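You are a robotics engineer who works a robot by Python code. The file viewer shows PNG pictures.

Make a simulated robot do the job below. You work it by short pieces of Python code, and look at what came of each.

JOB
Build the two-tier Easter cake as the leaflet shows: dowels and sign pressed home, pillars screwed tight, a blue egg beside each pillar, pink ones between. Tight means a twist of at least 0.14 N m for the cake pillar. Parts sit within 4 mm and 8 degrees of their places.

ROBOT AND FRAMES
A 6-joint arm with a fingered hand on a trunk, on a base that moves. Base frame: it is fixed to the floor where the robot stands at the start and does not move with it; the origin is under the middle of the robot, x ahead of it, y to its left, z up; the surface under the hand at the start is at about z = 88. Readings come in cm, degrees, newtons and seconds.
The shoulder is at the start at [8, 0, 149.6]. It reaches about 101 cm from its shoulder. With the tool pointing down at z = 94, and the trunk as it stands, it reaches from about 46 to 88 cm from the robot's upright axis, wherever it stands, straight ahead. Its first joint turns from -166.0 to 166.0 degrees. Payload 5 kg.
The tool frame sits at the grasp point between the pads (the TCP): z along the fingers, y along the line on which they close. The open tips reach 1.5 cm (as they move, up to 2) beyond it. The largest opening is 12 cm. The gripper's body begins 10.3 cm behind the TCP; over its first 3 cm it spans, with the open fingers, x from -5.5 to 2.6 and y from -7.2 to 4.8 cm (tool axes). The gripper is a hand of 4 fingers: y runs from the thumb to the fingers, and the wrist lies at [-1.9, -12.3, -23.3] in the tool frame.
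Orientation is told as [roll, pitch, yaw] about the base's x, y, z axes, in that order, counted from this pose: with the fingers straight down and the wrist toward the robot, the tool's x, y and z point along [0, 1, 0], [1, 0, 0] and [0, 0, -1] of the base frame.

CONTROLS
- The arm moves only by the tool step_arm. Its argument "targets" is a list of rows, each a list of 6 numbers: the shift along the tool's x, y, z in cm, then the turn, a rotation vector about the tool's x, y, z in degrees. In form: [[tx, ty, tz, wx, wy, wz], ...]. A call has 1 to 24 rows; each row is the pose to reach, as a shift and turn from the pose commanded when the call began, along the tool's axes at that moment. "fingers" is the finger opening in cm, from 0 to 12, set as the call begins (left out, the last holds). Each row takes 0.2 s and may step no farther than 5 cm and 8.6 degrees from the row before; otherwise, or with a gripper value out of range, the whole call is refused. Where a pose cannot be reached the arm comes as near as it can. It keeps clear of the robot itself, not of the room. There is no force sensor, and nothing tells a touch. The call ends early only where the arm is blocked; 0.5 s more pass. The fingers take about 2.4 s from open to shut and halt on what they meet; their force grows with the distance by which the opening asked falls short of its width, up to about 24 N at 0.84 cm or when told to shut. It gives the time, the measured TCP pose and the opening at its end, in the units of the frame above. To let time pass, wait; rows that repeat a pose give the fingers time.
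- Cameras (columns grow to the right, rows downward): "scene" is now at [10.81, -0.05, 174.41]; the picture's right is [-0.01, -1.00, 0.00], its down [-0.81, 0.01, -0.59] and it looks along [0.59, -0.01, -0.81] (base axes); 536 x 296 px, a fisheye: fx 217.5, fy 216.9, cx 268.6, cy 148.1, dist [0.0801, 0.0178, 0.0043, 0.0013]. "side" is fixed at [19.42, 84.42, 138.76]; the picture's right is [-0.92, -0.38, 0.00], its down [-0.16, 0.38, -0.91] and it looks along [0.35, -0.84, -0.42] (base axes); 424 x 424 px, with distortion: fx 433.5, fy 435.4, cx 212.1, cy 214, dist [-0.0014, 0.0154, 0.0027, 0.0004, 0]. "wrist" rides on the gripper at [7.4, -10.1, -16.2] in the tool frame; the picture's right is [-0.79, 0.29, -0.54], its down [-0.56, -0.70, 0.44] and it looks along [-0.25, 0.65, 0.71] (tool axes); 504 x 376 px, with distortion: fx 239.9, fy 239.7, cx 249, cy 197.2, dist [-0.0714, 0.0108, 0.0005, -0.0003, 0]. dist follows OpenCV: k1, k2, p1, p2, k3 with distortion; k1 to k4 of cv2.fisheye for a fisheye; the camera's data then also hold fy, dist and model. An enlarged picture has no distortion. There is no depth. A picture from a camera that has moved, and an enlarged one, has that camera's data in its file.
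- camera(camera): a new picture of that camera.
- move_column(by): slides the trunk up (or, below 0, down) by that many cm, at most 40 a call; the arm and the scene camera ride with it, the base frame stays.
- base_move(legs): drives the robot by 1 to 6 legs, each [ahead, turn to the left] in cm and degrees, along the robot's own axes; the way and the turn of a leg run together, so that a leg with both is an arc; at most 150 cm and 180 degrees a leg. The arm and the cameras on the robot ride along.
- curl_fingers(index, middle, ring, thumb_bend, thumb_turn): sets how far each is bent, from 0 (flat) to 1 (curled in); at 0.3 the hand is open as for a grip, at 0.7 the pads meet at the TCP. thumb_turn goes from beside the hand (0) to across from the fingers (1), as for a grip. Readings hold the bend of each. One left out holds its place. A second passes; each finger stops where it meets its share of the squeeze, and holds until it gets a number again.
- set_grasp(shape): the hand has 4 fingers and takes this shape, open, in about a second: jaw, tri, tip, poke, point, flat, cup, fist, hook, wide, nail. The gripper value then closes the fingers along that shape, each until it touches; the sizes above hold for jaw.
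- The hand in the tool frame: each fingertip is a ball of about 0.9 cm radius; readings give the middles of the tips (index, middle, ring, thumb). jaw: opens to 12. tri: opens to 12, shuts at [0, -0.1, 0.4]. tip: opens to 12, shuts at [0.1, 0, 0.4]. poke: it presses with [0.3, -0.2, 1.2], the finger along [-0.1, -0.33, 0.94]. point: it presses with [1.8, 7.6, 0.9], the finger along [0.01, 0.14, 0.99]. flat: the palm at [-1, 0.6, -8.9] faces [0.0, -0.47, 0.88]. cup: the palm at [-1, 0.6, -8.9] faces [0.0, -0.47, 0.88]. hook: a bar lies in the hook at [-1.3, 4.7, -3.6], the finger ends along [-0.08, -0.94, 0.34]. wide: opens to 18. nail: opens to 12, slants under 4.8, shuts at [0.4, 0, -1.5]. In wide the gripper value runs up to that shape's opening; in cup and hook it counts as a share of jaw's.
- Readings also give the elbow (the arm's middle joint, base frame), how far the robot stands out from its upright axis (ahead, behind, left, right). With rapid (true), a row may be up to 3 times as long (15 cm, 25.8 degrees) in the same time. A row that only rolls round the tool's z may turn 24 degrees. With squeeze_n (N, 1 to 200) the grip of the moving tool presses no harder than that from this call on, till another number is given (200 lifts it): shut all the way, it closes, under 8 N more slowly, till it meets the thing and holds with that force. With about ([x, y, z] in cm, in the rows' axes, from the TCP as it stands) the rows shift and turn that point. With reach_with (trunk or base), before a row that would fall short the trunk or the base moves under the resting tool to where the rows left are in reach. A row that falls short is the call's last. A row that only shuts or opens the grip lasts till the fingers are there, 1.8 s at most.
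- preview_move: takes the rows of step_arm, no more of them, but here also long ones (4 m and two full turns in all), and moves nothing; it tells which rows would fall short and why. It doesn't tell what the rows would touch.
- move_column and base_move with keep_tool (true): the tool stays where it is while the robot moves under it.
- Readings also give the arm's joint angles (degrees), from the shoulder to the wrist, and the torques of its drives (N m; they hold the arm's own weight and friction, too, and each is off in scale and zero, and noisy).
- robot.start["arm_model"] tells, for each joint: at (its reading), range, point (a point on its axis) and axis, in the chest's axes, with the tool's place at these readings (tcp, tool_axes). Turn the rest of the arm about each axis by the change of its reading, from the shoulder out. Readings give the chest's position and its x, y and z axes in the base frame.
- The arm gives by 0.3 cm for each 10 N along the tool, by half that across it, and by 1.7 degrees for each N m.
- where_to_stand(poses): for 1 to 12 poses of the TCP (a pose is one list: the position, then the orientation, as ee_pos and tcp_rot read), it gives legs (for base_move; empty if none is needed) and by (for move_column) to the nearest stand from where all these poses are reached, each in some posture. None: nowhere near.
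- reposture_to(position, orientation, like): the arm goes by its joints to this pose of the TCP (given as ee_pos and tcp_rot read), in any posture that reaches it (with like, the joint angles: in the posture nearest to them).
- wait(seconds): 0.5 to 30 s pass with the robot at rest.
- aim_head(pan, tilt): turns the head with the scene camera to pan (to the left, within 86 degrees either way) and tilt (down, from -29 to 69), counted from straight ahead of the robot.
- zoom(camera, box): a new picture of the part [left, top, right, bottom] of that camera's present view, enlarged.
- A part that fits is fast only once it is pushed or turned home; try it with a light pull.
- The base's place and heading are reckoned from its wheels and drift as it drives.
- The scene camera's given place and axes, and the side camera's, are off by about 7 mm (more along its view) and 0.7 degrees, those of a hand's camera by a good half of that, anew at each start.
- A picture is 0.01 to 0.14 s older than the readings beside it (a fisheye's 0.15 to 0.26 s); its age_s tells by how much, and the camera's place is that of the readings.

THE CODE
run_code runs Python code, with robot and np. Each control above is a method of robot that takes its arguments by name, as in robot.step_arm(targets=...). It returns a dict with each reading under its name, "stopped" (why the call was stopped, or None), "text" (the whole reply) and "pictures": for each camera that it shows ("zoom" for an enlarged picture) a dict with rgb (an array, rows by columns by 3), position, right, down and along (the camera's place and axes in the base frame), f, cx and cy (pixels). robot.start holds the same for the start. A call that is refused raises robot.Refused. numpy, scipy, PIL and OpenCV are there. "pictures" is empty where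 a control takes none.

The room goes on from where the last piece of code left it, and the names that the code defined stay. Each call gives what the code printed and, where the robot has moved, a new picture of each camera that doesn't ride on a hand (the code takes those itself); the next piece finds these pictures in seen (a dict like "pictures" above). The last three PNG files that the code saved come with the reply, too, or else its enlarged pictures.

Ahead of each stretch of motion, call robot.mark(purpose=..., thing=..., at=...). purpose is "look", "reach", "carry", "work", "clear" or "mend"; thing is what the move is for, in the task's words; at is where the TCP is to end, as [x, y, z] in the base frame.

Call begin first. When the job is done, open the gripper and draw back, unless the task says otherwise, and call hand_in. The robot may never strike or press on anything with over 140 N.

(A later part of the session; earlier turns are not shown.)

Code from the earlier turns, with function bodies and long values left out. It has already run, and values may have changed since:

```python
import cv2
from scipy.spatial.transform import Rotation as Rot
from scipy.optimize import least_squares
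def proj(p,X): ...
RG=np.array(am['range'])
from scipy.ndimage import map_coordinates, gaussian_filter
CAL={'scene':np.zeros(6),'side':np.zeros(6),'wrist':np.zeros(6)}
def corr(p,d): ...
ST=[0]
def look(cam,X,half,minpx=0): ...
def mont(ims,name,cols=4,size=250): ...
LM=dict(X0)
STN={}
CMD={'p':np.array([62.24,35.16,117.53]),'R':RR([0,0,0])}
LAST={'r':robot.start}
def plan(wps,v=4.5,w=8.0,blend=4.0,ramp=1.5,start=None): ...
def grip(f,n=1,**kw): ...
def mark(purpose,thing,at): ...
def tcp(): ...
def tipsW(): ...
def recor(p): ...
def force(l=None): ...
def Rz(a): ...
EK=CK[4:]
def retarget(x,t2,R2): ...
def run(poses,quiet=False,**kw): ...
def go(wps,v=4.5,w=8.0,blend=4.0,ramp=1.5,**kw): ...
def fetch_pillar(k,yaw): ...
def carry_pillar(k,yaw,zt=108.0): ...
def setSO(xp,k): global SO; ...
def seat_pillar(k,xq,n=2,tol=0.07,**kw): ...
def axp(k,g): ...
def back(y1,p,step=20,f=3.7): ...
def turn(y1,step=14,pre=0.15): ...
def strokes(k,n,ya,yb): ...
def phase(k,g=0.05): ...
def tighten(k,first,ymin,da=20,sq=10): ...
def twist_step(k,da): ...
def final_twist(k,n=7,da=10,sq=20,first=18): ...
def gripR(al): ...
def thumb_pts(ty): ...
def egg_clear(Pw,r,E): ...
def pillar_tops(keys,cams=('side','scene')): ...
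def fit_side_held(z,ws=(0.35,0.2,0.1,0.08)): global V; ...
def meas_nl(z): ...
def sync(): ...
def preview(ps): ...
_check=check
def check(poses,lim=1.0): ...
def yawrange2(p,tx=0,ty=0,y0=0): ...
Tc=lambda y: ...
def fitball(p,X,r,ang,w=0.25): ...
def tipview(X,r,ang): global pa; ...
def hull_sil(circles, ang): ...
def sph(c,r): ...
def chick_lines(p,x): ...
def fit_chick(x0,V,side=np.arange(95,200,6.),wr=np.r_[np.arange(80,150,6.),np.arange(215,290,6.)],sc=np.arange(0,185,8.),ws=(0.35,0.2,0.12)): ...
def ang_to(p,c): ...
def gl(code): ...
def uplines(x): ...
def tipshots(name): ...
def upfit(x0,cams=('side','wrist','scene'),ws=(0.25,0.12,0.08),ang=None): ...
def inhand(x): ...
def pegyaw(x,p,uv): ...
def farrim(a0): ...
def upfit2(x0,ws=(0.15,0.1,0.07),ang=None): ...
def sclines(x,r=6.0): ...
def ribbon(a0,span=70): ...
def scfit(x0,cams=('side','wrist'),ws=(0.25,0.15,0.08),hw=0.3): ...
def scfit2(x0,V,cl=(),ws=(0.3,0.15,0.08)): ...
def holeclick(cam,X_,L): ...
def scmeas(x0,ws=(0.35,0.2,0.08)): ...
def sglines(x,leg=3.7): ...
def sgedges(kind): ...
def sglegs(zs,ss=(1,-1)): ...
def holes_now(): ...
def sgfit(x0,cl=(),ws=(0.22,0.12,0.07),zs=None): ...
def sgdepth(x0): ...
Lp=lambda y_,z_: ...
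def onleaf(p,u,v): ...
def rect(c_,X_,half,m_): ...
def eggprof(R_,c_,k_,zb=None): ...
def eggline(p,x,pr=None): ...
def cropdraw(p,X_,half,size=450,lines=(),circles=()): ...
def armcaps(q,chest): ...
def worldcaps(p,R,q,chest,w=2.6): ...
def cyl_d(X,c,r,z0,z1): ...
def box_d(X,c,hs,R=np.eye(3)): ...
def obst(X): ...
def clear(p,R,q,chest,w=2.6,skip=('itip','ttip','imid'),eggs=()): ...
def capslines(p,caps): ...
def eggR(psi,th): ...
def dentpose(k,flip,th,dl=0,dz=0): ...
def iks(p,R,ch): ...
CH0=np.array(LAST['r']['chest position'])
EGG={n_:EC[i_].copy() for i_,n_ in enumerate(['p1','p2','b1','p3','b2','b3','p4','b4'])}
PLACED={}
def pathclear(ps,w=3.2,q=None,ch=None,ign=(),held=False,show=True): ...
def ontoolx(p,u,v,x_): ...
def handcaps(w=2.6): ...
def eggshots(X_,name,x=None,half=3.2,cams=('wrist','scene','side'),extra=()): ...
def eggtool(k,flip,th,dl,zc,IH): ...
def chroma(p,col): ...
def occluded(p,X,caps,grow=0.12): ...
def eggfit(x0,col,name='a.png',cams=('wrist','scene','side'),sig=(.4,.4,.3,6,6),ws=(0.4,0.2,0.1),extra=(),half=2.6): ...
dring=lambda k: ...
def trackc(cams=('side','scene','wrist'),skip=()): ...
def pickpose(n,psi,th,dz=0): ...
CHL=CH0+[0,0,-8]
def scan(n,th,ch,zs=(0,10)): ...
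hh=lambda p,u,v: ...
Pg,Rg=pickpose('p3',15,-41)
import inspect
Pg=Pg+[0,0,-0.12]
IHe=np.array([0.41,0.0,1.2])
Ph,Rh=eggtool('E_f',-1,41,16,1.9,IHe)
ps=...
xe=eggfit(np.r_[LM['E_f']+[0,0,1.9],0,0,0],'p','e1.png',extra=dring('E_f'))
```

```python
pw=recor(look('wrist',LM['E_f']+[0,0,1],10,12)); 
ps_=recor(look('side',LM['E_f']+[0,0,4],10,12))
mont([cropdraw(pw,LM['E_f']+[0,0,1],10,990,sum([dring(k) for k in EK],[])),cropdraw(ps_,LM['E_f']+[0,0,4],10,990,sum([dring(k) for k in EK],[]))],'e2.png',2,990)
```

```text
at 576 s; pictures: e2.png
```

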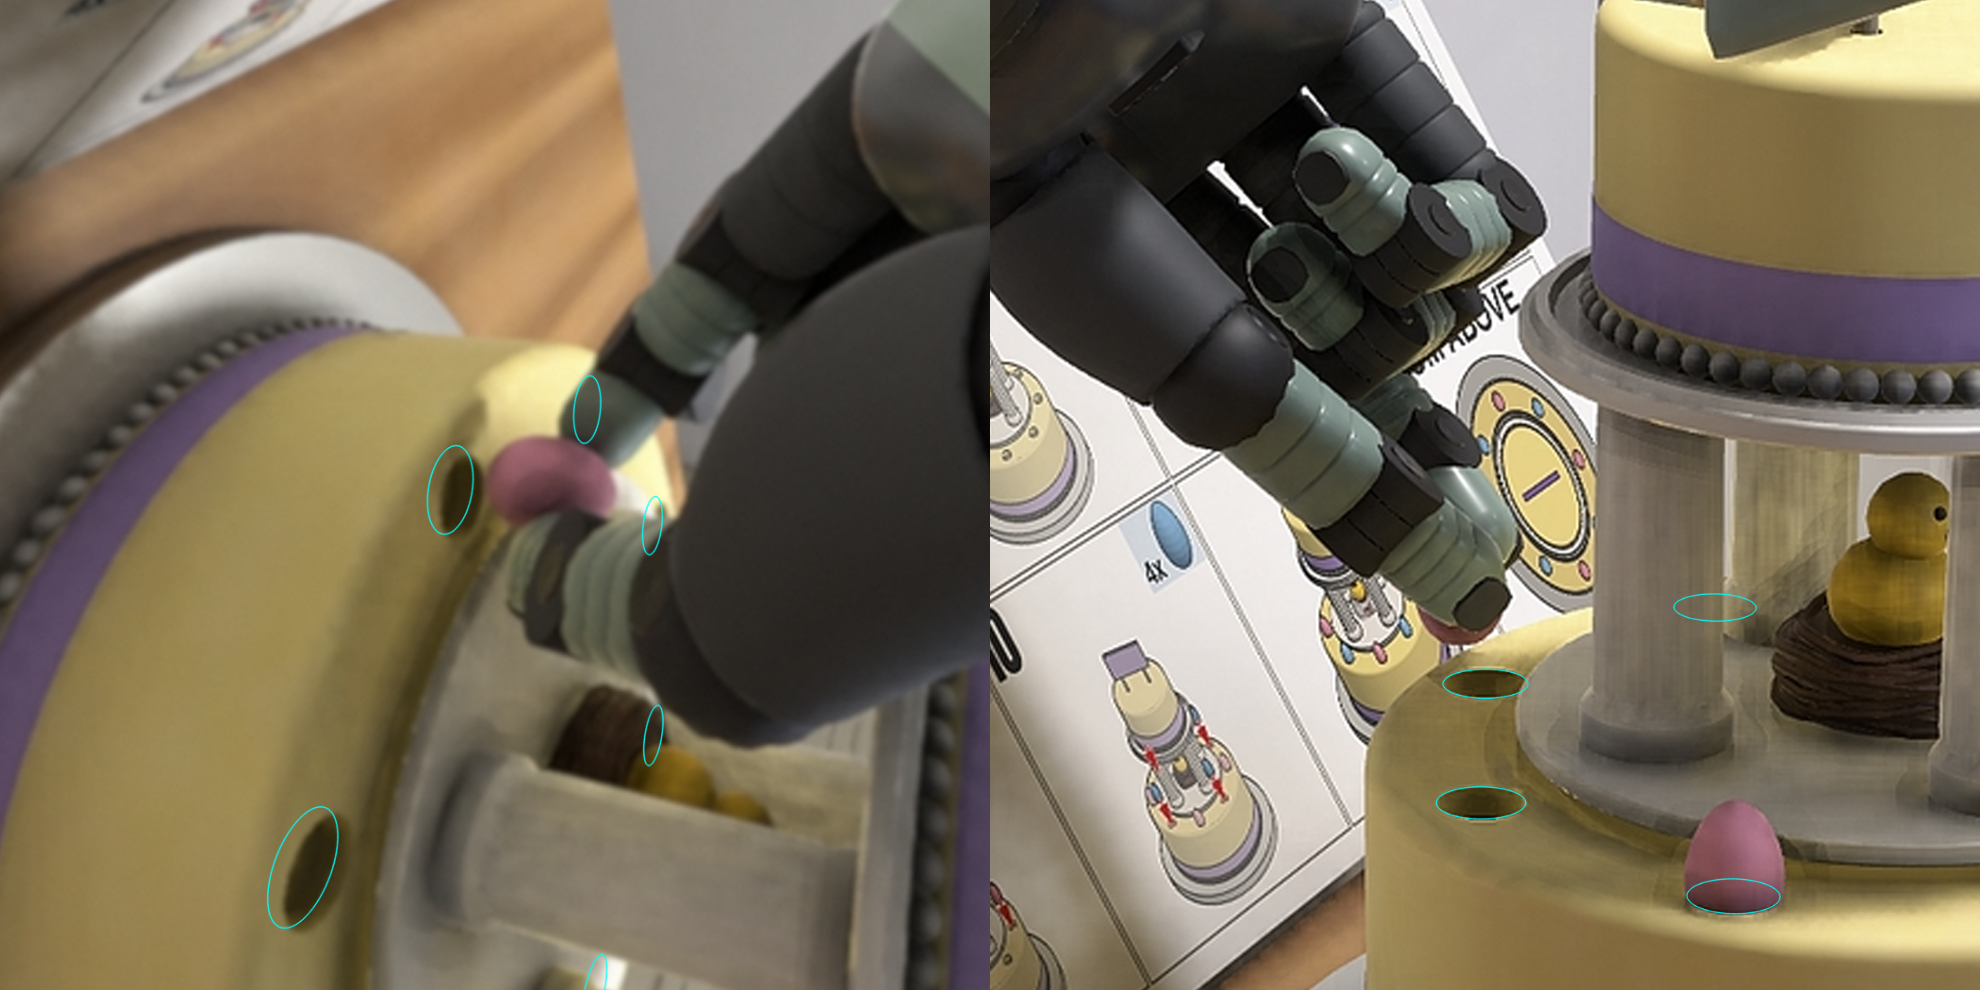

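```python
def fixw(keys,cam='wrist',name='e3.png',ws=(0.4,0.15,0.08)):
    V=[]
    for k in keys:
        p=look(cam,LM[k],2,30)
        if p is None: continue
        g=np.log(gaussian_filter(p['rgb'].astype(float).sum(2),1.2)+10);V.append((k,p,g))
    caps=worldcaps(*tcp(),np.array(LAST['r']['joint angles']),np.array(LAST['r']['chest position']),LAST['r']['gripper_width'])
    x=np.zeros(6);a=np.radians(np.arange(0,360,6.));N=np.c_[np.cos(a),np.sin(a),0*a]
    for w in ws:
        E=[]
        for k,p,g in V:
            q=corr(p,CAL[cam]+x);X=LM[k]+0.865*N;u=proj(q,X);tg=np.roll(u,-1,0)-np.roll(u,1,0);n=np.c_[tg[:,1],-tg[:,0]];n/=np.linalg.norm(n,axis=1)[:,None]
            n*=np.sign(((u-u.mean(0))*n).sum(1))[:,None]
            sc=q['f']/np.linalg.norm(LM[k]-q['position']);s=np.linspace(-w,w,41);U=u[:,None]+n[:,None]*(s*sc)[None,:,None]
            v=map_coordinates(g,[U[...,1],U[...,0]],order=1,mode='nearest');dv=np.gradient(v,axis=1);kk=dv.argmax(1)
            ok=(kk>0)&(kk<40)&(v[:,-3:].mean(1)-v[:,:3].mean(1)>0.06)
            E.append((k,p,X[ok],U[np.arange(60),kk][ok],n[ok],sc))
        f=lambda x:np.r_[np.concatenate([((proj(corr(p,CAL[cam]+x),X)-U)*n).sum(1)/sc for k,p,X,U,n,sc in E])/0.03,x/0.1]
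        s_=least_squares(f,x,loss='soft_l1' );x=s_.x
    STN[(cam,ST[0])]=x;print('station',x,[(e[0],len(e[2])) for e in E],np.median(np.abs(s_.fun[:-6]))*0.03)
    ims=[]
    for k,p,X,U,n,sc in E:
        q_=recor(p);q_['rgb']=p['rgb'].copy()
        for a_ in U: cv2.circle(q_['rgb'],(int(round(a_[0])),int(round(a_[1]))),1,(255,0,0),-1)
        ims.append(cropdraw(q_,LM[k],1.6,500,dring(k)))
    mont(ims,name,len(ims),500)
fixw(['E_f','E_fl'])
_occ=occluded
def occluded(p,X,caps,grow=0.12):
    if p['cam'] in FREE: return FREE[p['cam']](X)
    return _occ(p,X,caps,grow)
FREE={'side':lambda X:X[:,2]<LM['E_f'][2]+0}
FREE={'side':lambda X:X[:,2]>LM['E_f'][2]+1.35}
xe=eggfit(np.r_[LM['E_f']+[0.5,0,2.0],0,0,0],'p','e1.png',extra=dring('E_f'));print(xe[:3]-LM['E_f'])
```

```text
station [ 0.   -0.39 -0.74  0.11 -0.71 -1.5 ] [('E_f', 60), ('E_fl', 20)] 0.009642250002985775
egg [ 64.88 -22.8   98.62   5.26  -4.43] sd [0.03 0.04 0.03 4.68 4.27] [('wrist', 50, 0.008), ('scene', 0, None), ('side', 10, 0.005)]
[ 0.57 -0.13  2.1 ]
at 576 s; pictures: e3.png, e1.png
```

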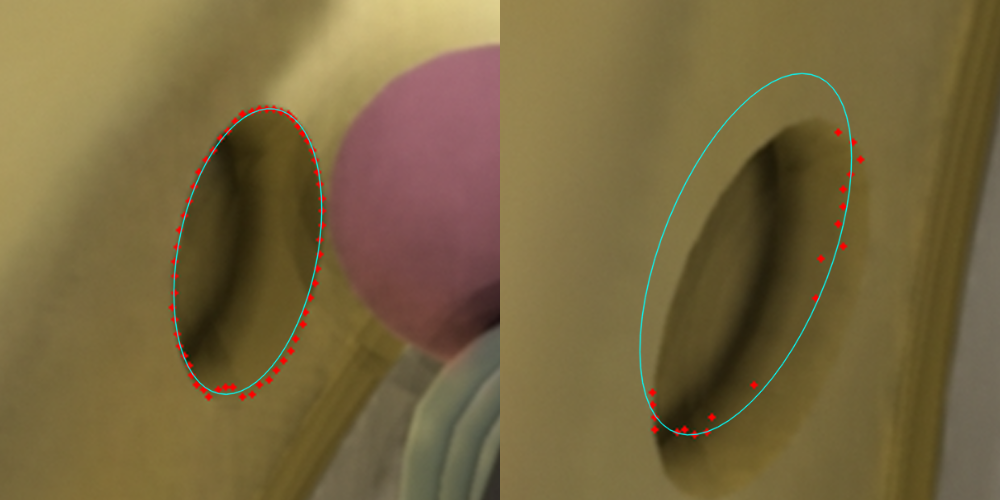

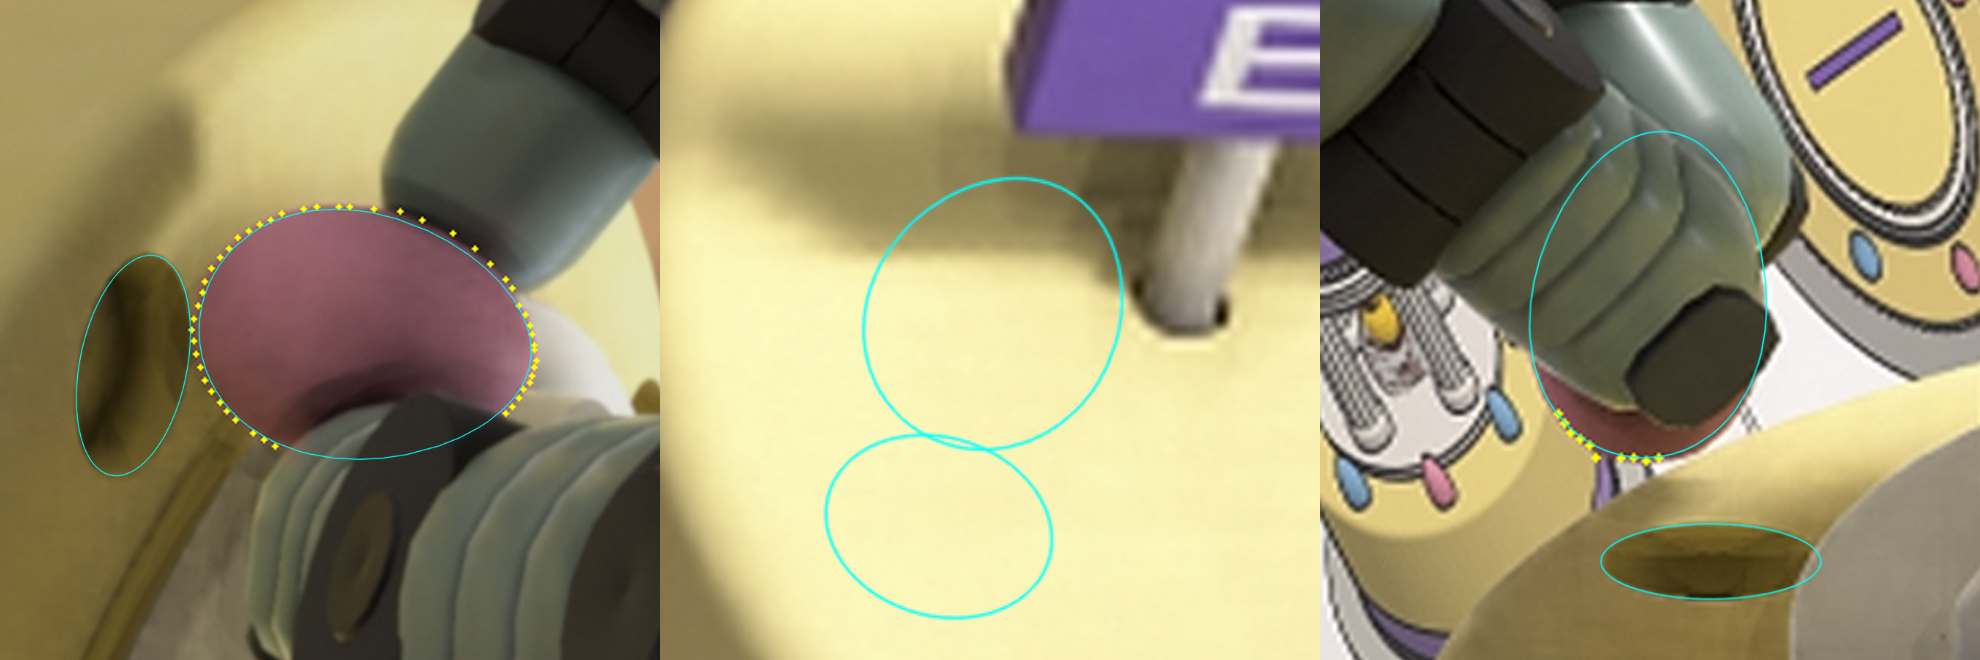

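```python
def fixw(keys,cam='wrist',name='e3.png',ws=(0.4,0.12,0.08,0.06),pri=(.15,.15,.1,.1,.1,.1)):
    V=[]
    for k in keys:
        p=look(cam,LM[k],2,30)
        if p is None: continue
        g=np.log(gaussian_filter(p['rgb'].astype(float).sum(2),1.2)+10);V.append((k,p,g))
    x=np.zeros(6);a=np.radians(np.arange(0,360,6.));N=np.c_[np.cos(a),np.sin(a),0*a]
    for it,w in enumerate(ws):
        E=[]
        for k,p,g in (V[:1] if it==0 else V):
            q=corr(p,CAL[cam]+x);X=LM[k]+0.865*N;u=proj(q,X);tg=np.roll(u,-1,0)-np.roll(u,1,0);n=np.c_[tg[:,1],-tg[:,0]];n/=np.linalg.norm(n,axis=1)[:,None]
            n*=np.sign(((u-u.mean(0))*n).sum(1))[:,None]
            sc=q['f']/np.linalg.norm(LM[k]-q['position']);s=np.linspace(-w,w,41);U=u[:,None]+n[:,None]*(s*sc)[None,:,None]
            v=map_coordinates(g,[U[...,1],U[...,0]],order=1,mode='nearest');dv=np.gradient(v,axis=1);kk=dv.argmax(1)
            ok=(kk>0)&(kk<40)&(v[:,-3:].mean(1)-v[:,:3].mean(1)>0.04)
            E.append((k,p,X[ok],U[np.arange(60),kk][ok],n[ok],sc))
        pr=np.array(pri)*([1,1,0.2,.2,.2,.2] if it==0 else 1)
        f=lambda x:np.r_[np.concatenate([((proj(corr(p,CAL[cam]+x),X)-U)*n).sum(1)/sc for k,p,X,U,n,sc in E])/0.03,x/pr]
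        s_=least_squares(lambda x:(lambda r:np.r_[np.sign(r[:-6])*np.sqrt(np.log1p(r[:-6]**2)),r[-6:]])(f(x)),x);x=s_.x
    STN[(cam,ST[0])]=x;print('station',x,[(e[0],len(e[2])) for e in E],np.median(np.abs(f(x)[:-6]))*0.03)
    ims=[]
    for k,p,X,U,n,sc in E:
        q_=recor(p);q_['rgb']=p['rgb'].copy()
        for a_ in U: cv2.circle(q_['rgb'],(int(round(a_[0])),int(round(a_[1]))),1,(255,0,0),-1)
        ims.append(cropdraw(q_,LM[k],1.6,500,dring(k)))
    mont(ims,name,len(ims),500)
fixw(['E_f','E_fl'])
FREE={'side':lambda X:X[:,2]>LM['E_f'][2]+1.5}
xe=eggfit(np.r_[LM['E_f']+[0.5,0,2.0],0,0,0],'p','e1.png',extra=dring('E_f'),cams=('wrist','side'));print(xe[:3]-LM['E_f'],(xe[:3]-CMD['p'])@CMD['R'],(xe[:3]-tcp()[0])@tcp()[1])
```

```text
station [-0.2  -0.21 -0.16  0.03 -0.07 -0.06] [('E_f', 57), ('E_fl', 58)] 0.005100009354469695
egg [ 64.88 -22.74  98.59   1.06  -2.72] sd [0.02 0.02 0.02 2.67 2.43] [('wrist', 49, 0.007), ('side', 12, 0.006)]
[ 0.57 -0.06  2.07] [0.68 0.22 0.74] [0.81 0.09 0.94]
at 576 s; pictures: e3.png, e1.png
```

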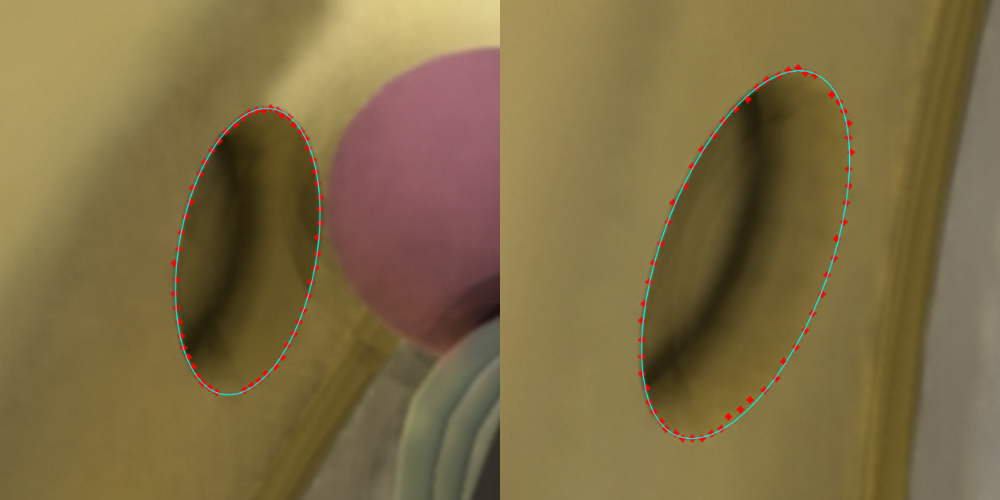

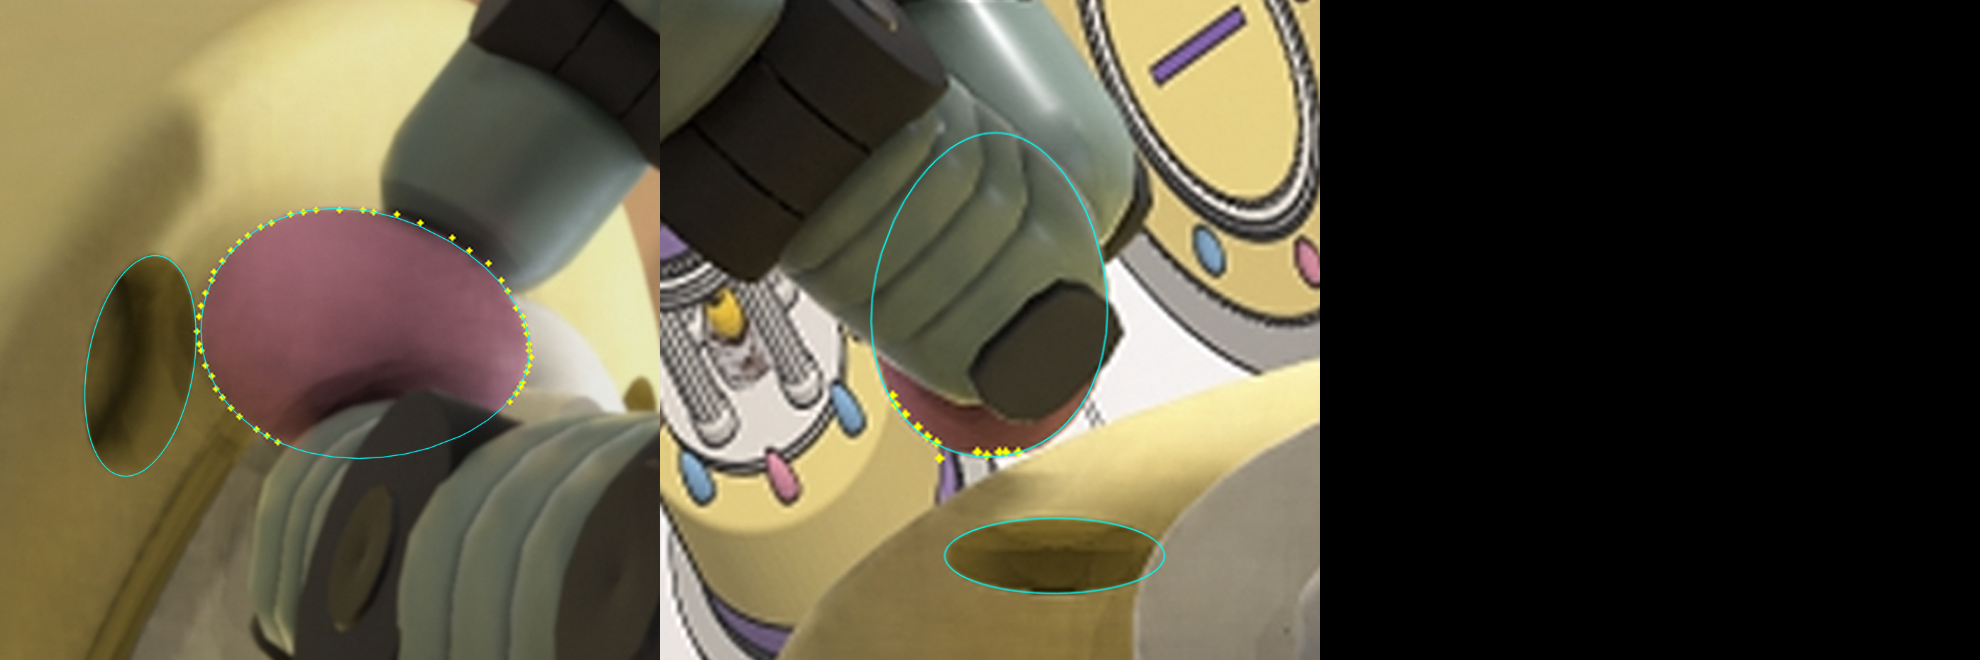

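```python
pw=look('wrist',LM['E_f'],2,30); off=recor(pw)['position']-corr(pw,CAL['wrist'])['position']; print('true hand minus reading',off)
q=np.array(LAST['r']['joint angles']);ch=np.array(LAST['r']['chest position'])
p_,R_=tcp()
caps=worldcaps(p_+off,R_,q,ch,1.2)
ps_=recor(look('side',LM['E_f']+[0,0,6],8,12));pc=recor(look('scene',LM['E_f']+[0,0,6],8,12))
def capdraw(p,caps,X_,half,size=990):
    im=cropdraw(p,X_,half,size);c=proj(p,X_);k=size/2/(p['f']*half/np.linalg.norm(X_-p['position']))
    for n,a,b,r in caps:
        if n[0] in 'rmit' :
            for X in (a,b):
                u=(proj(p,X)-c)*k+size/2;cv2.circle(im,(int(u[0]),int(u[1])),int(r*p['f']/np.linalg.norm(X-p['position'])*k),(0,255,255),1)
    return im
mont([capdraw(ps_,caps,LM['E_f']+[0,0,6],8),capdraw(pc,caps,LM['E_f']+[0,0,6],8)],'e2.png',2,990)
for dth in (0,2,4,6):
  for dl in (0,4):
    Q=Rz(dl)@eggR(-74.5,-41-dth)@eggR(-74.5,-41).T
    for zc in (0.82,0.6):
        pt=LM['E_f']+[0,0,zc]+Q@(p_+off-xe[:3]);Rt=Q@R_
        print(dth,dl,zc,clear(pt,Rt,q,ch,1.2),clear(pt,Rt,q,ch,2.8))
```

```text
true hand minus reading [ 0.28  0.1  -0.13]
0 0 0.82 (0.66, 'rdist', 'uplate') (0.66, 'rdist', 'uplate')
0 0 0.6 (0.76, 'rdist', 'uplate') (0.76, 'rdist', 'uplate')
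0 4 0.82 (0.61, 'rdist', 'uplate') (0.61, 'rdist', 'uplate')
0 4 0.6 (0.71, 'rdist', 'uplate') (0.71, 'rdist', 'uplate')
2 0 0.82 (0.88, 'rdist', 'uplate') (0.88, 'rdist', 'uplate')
2 0 0.6 (0.98, 'rdist', 'uplate') (0.98, 'rdist', 'uplate')
2 4 0.82 (0.83, 'rdist', 'uplate') (0.83, 'rdist', 'uplate')
2 4 0.6 (0.92, 'rdist', 'uplate') (0.92, 'rdist', 'uplate')
4 0 0.82 (1.11, 'rdist', 'uplate') (1.11, 'rdist', 'uplate')
4 0 0.6 (1.04, 'cam', 'leaflet') (1.04, 'cam', 'leaflet')
4 4 0.82 (1.05, 'rdist', 'uplate') (1.05, 'rdist', 'uplate')
4 4 0.6 (1.14, 'rdist', 'uplate') (1.14, 'rdist', 'uplate')
6 0 0.82 (0.84, 'cam', 'leaflet') (0.84, 'cam', 'leaflet')
6 0 0.6 (0.78, 'cam', 'leaflet') (0.78, 'cam', 'leaflet')
6 4 0.82 (1.27, 'rdist', 'uplate') (1.27, 'rdist', 'uplate')
6 4 0.6 (1.36, 'rdist', 'uplate') (1.36, 'rdist', 'uplate')
at 576 s; pictures: e2.png
```

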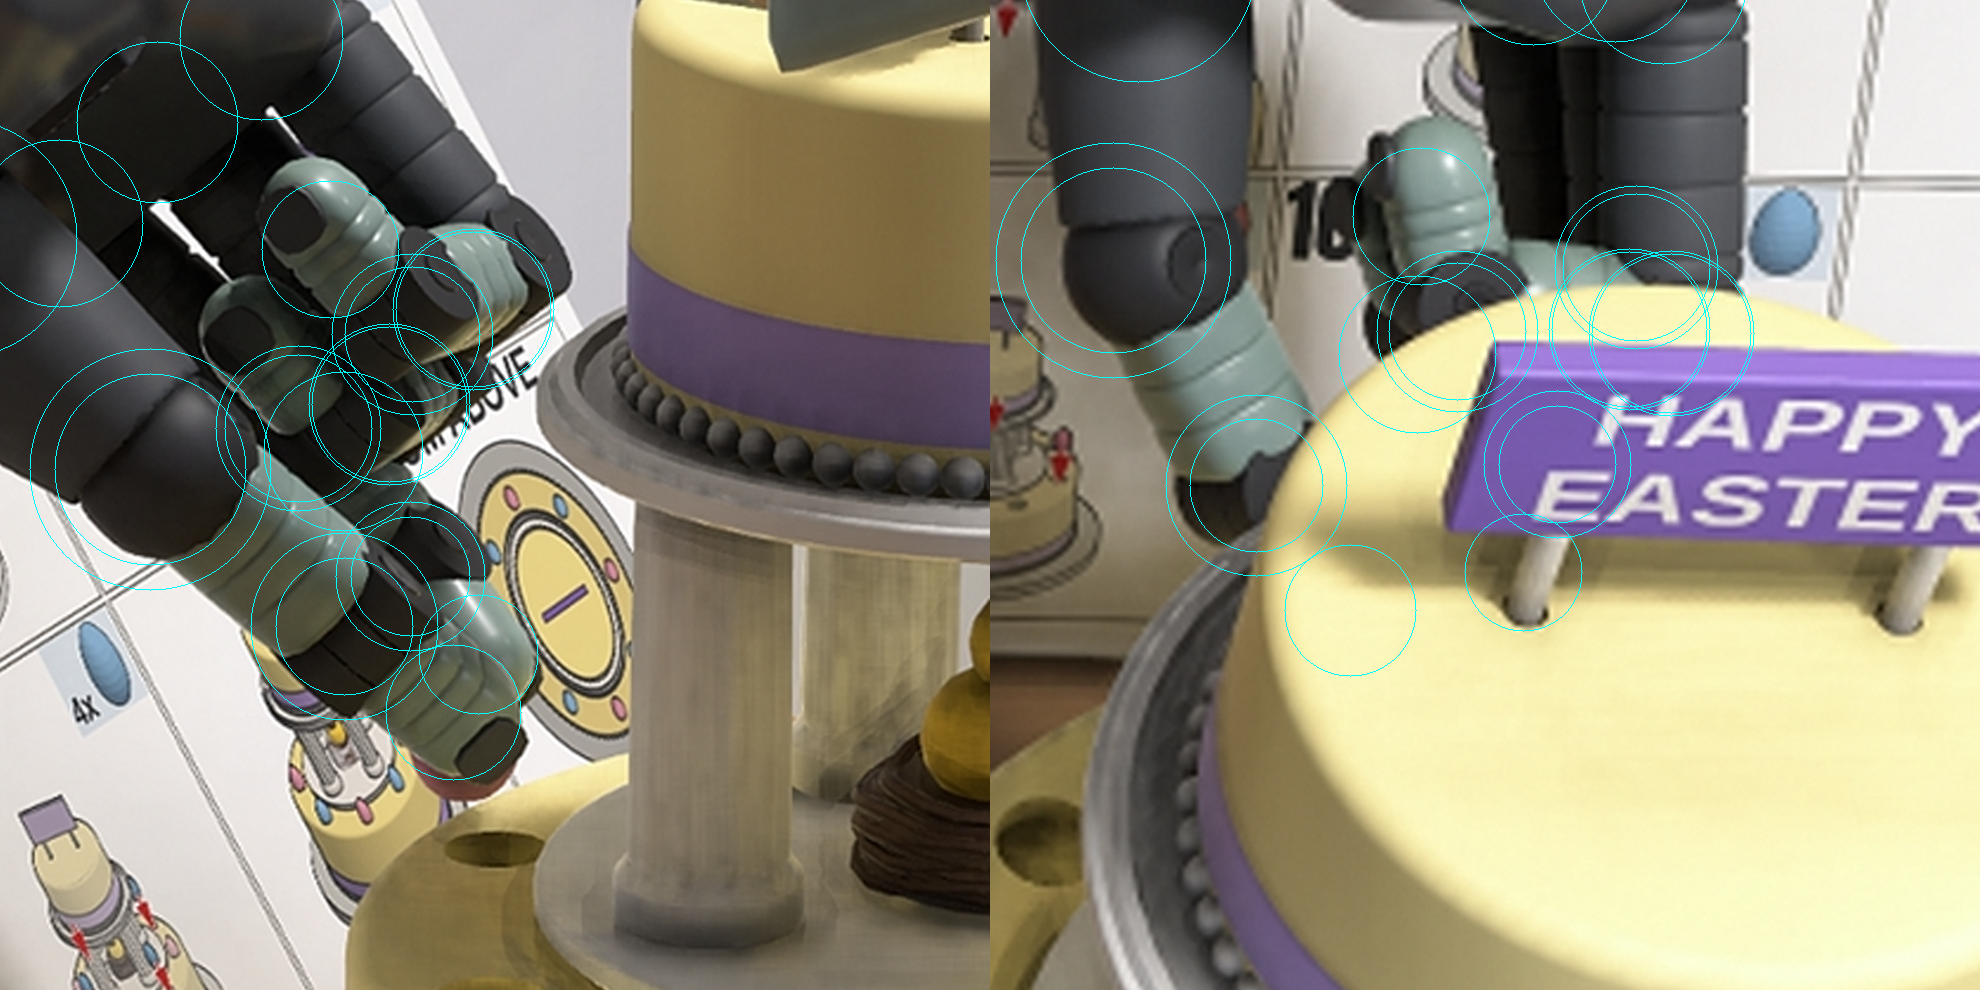

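```python
Rup=Rot.from_rotvec(np.radians([0.5,-1.0,0])).as_matrix()
P1,R1=retarget(xe,LM['E_f']+[0,0,1.45],Rup);P2,R2=retarget(xe,LM['E_f']+[0,0,0.75],Rup)
go([(P1,R1,0.5),(P2,R2,0.3)],blend=0.3)
print(force()[0])
try: fixw(['E_fl'],ws=(0.4,0.12,0.08),pri=(.2,.2,.15,.07,.07,.07))
except Exception as e: print(e)
FREE={}
x2=eggfit(np.r_[LM['E_f']+[0,0,0.75],0,0,0],'p','e1.png',extra=dring('E_f'),cams=('wrist','side'));print(x2[:3]-LM['E_f'])
```

```text
t 577.8 ee [64.48, -22.51, 98.45] [-42.8, -0.3, -74.2] d [ 0.22 -0.05  0.18] [-0.21 -0.06  0.27] w 1.21 
[ 0.44 -0.1  -0.39]
station [-0.15 -0.25 -0.23 -0.    0.   -0.  ] [('E_fl', 56)] 0.0072460945882340975
egg [ 64.3  -22.69  97.3   -2.15   1.5 ] sd [0.17 0.18 0.11 3.51 2.88] [('wrist', 27, 0.002), ('side', 0, None)]
[-0.01 -0.01  0.77]
at 578 s; pictures: scene, side, e3.png, e1.png
```

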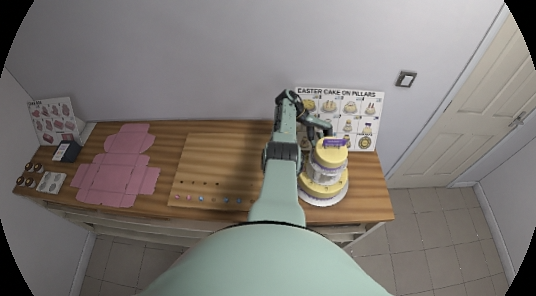

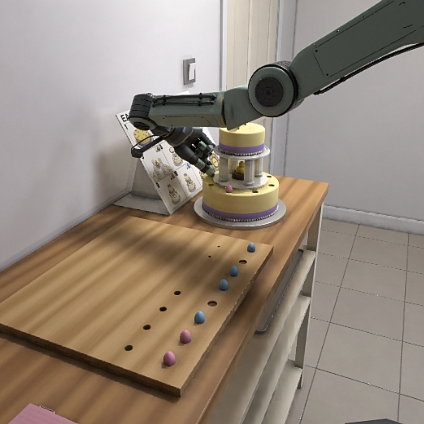

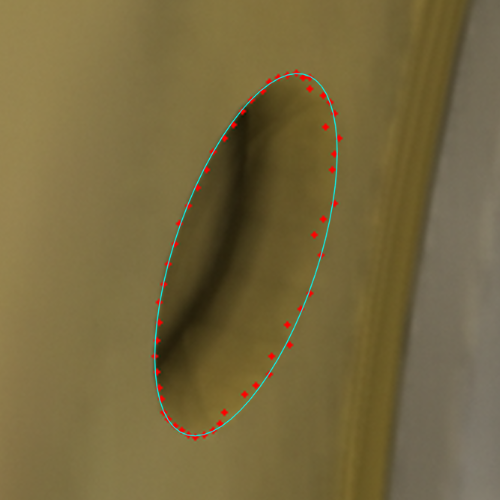

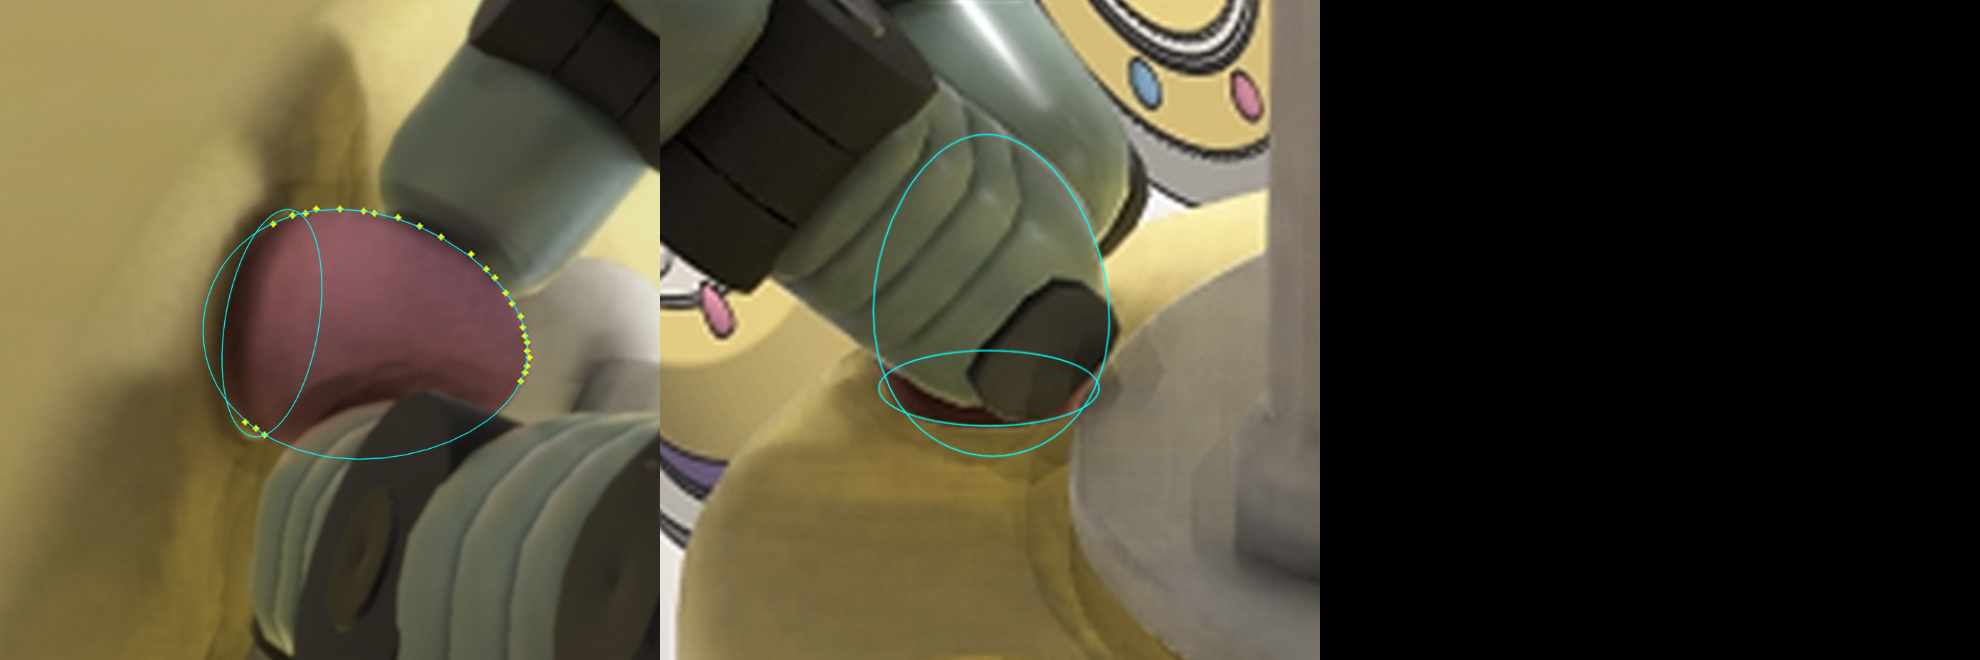

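```python
mark('clear','pink egg',CMD['p'])
grip(2.8)
print(force()[0])
fixw(['E_fl'],ws=(0.4,0.12,0.08),pri=(.2,.2,.15,.07,.07,.07))
x2=eggfit(np.r_[LM['E_f']+[0,0,0.55],0,0,0],'p','e1.png',extra=dring('E_f'),cams=('wrist','side'));print(x2[:3]-LM['E_f'])
for th in (22,):
    scan('p2',th,CHL);scan('p2',th,CH0);scan('p1',th,CHL);scan('p1',th,CH0)
```

```text
t 579.3 ee [64.49, -22.5, 98.46] [-42.8, -0.3, -74.2] d [ 0.23 -0.04  0.19] [-0.21 -0.06  0.27] w 2.62 
[ 0.77  0.14 -0.26]
station [-0.15 -0.26 -0.26 -0.    0.   -0.  ] [('E_fl', 58)] 0.008120084250667913
egg [ 64.27 -22.69  97.12  -1.31   1.7 ] sd [0.16 0.17 0.1  2.64 2.51] [('wrist', 40, 0.004), ('side', 0, None)]
[-0.04 -0.02  0.6 ]
p2 22 148 -45:10/41 -30:19/37 -15:25/35 0:23/34 15:25/35 30:28/37 45:26/40 60:20/44 75:13/48
p2 22 156 -60:10/45 -45:20/41 -30:30/37 -15:35/35 0:34/34 15:35/35 30:38/37 45:38/40 60:30/44 75:22/48
p1 22 148 -45:10/46 -30:18/42 -15:27/39 0:30/38 15:30/38 30:33/40 45:30/43 60:24/47 75:17/51
p1 22 156 -60:10/50 -45:19/46 -30:29/42 -15:38/39 0:40/38 15:40/38 30:43/40 45:41/43 60:34/47 75:27/51
at 579 s; pictures: scene, side, e3.png, e1.png
```

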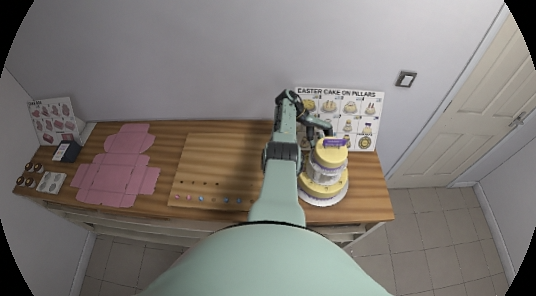

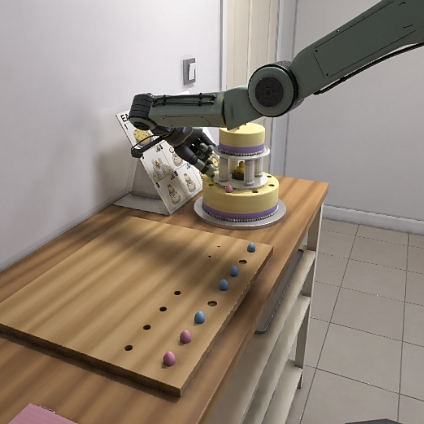

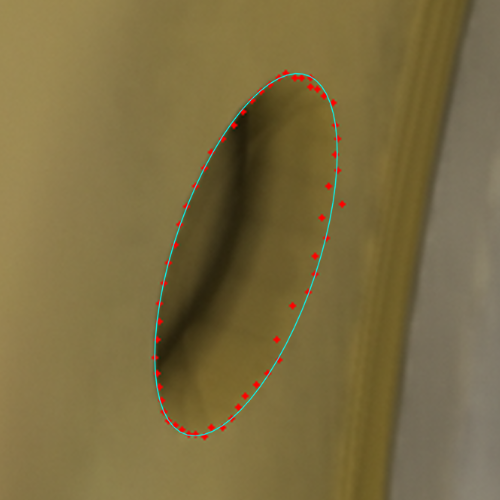

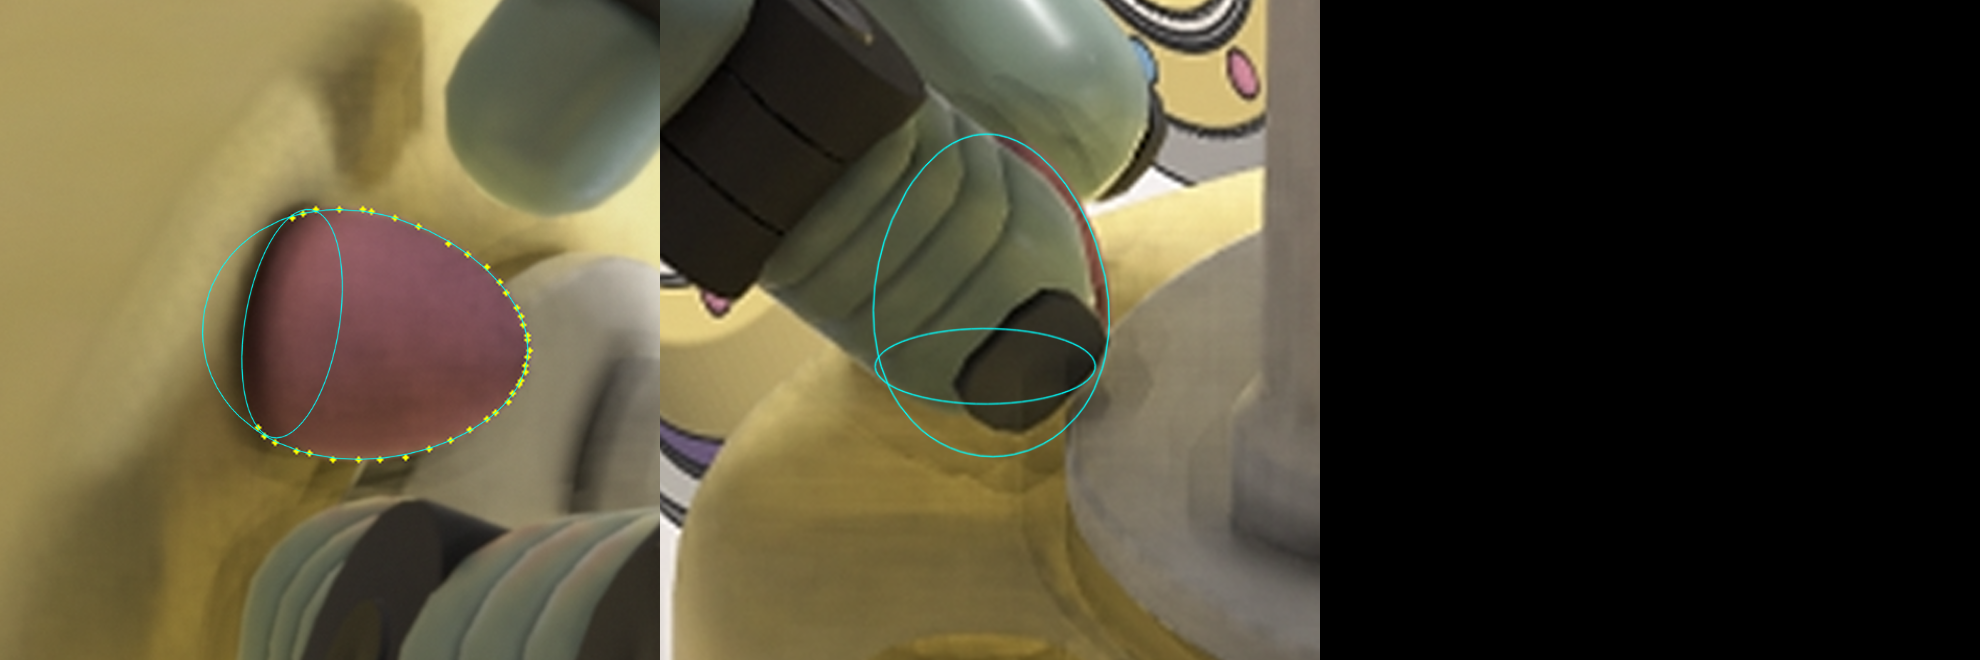

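```python
PLACED['E_f']=LM['E_f']+[0,0,0.57]
P0,R0=CMD['p'].copy(),CMD['R'].copy()
Pg,Rg=pickpose('p2',10,22)
pre=Pg-Rg[:,2]*0+[0,0,3.0]
ps1=plan([(P0-R0[:,2]*2.6,R0,1.3),([65,-10,103],eggR(-48,-38)),([56,12,102],eggR(-15,-12)),(pre+[0,0,2],Rg),(pre-[0,0,1.0],Rg,1.5)],blend=4)
r_=pathclear(ps1,3.0,ign=('E_f',));print(preview(ps1[:24]) is not None)
IH0=np.array([0.43,0.1,1.14])
for ch in (CHL,CH0):
    Ph,Rh=eggtool('E_r',1,22,0,1.9,IH0)
    ps2=plan([(Pg+[0,0,3.5],Rg,1.2),([50,8,101],eggR(20,22)),([41.5,-15,103],eggR(20,22)),([43.5,-33,103],eggR(5,22)),(Ph+[-2.5,-3.5,2],Rh,3),(Ph,Rh,1.2)],blend=5,start=(Pg,Rg))
    print(ch,Ph);pathclear(ps2,1.3,q=iks(Pg,Rg,ch),ch=ch,ign=('p2',))
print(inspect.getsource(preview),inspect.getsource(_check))
eggshots(PLACED['E_l'],'e0.png',cams=('side',))
```

```text
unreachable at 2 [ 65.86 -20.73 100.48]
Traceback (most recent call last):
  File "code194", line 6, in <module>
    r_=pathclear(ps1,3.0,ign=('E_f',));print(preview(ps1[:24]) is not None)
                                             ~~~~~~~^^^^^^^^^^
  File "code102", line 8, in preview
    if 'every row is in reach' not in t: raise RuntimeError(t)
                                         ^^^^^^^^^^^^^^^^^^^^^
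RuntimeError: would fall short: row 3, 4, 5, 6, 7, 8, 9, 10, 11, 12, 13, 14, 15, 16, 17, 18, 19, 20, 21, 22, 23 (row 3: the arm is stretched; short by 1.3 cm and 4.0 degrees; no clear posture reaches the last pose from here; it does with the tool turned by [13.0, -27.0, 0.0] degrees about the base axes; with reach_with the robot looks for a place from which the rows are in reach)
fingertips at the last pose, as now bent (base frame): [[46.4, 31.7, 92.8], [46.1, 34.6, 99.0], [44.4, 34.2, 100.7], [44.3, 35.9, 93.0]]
at 579 s; pictures: scene, side
```

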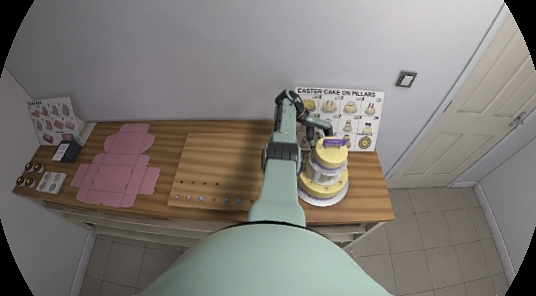

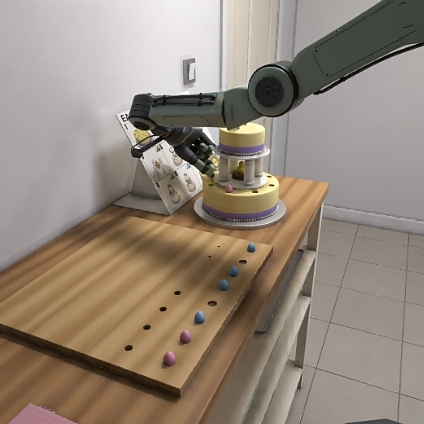

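```python
print(LAST['r']['joint angles'],RG)
for d,dR in [([0.8,0.25,2.0],0),([1.0,0.3,2.0],0),([0.6,0.2,2.2],0)]:
    ps1=plan([(P0+d,R0,1.0),(P0+d+np.array([0.6,4,1.2]),Rz(9)@R0,2.5),([64,-8,103],eggR(-42,-39)),([55,13,102],eggR(-12,-12)),(pre+[0,0,2],Rg),(pre-[0,0,1.0],Rg,1.5)],blend=4)
    r_=pathclear(ps1,3.0,ign=('E_f',))
    tp=(np.array(LAST['r']['fingertips'])) if 'fingertips' in LAST['r'] else None
    T0=(tipsW()-tcp()[0])@tcp()[1]
    print([round(float(np.min(np.linalg.norm(p+T0@R.T+(tcp()[0]-P0)+off-(PLACED['E_f']+[0,0,0.4]),axis=1))),2) for p,R in ps1[:7]])
IH0=np.array([0.43,0.1,1.14])
for ch in (CHL,CH0):
    Ph,Rh=eggtool('E_r',1,22,0,1.9,IH0)
    ps2=plan([(Pg+[0,0,3.5],Rg,1.2),([50,8,101],eggR(20,22)),([41.5,-15,103],eggR(20,22)),([43.5,-33,103],eggR(5,22)),(Ph+[-2.5,-3.5,2],Rh,3),(Ph,Rh,1.2)],blend=5,start=(Pg,Rg))
    print(ch,Ph);pathclear(ps2,1.3,q=iks(Pg,Rg,ch),ch=ch,ign=('p2',))
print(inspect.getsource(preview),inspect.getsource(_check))
eggshots(PLACED['E_l'],'e0.png',cams=('side',))
```

```text
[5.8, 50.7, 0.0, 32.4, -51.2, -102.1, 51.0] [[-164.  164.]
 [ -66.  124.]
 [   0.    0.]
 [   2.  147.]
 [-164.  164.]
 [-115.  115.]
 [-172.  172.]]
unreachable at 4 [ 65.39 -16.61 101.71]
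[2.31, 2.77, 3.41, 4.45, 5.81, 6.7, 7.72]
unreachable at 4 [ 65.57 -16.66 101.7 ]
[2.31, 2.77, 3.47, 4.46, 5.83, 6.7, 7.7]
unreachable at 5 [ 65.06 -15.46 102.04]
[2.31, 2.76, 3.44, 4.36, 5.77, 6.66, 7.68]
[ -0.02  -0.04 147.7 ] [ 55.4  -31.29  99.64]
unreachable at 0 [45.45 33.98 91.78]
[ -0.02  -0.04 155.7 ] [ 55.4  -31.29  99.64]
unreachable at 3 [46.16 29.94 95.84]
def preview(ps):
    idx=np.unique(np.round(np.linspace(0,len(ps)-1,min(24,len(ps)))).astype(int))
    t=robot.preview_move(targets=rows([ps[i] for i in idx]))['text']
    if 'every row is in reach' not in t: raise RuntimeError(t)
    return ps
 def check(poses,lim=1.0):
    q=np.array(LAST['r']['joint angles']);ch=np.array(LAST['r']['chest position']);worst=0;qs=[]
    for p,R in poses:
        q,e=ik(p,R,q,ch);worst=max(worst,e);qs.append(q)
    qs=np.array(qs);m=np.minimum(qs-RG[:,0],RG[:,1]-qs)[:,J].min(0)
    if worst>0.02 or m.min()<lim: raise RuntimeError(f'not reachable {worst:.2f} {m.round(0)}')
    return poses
at 579 s; pictures: e0.png
```

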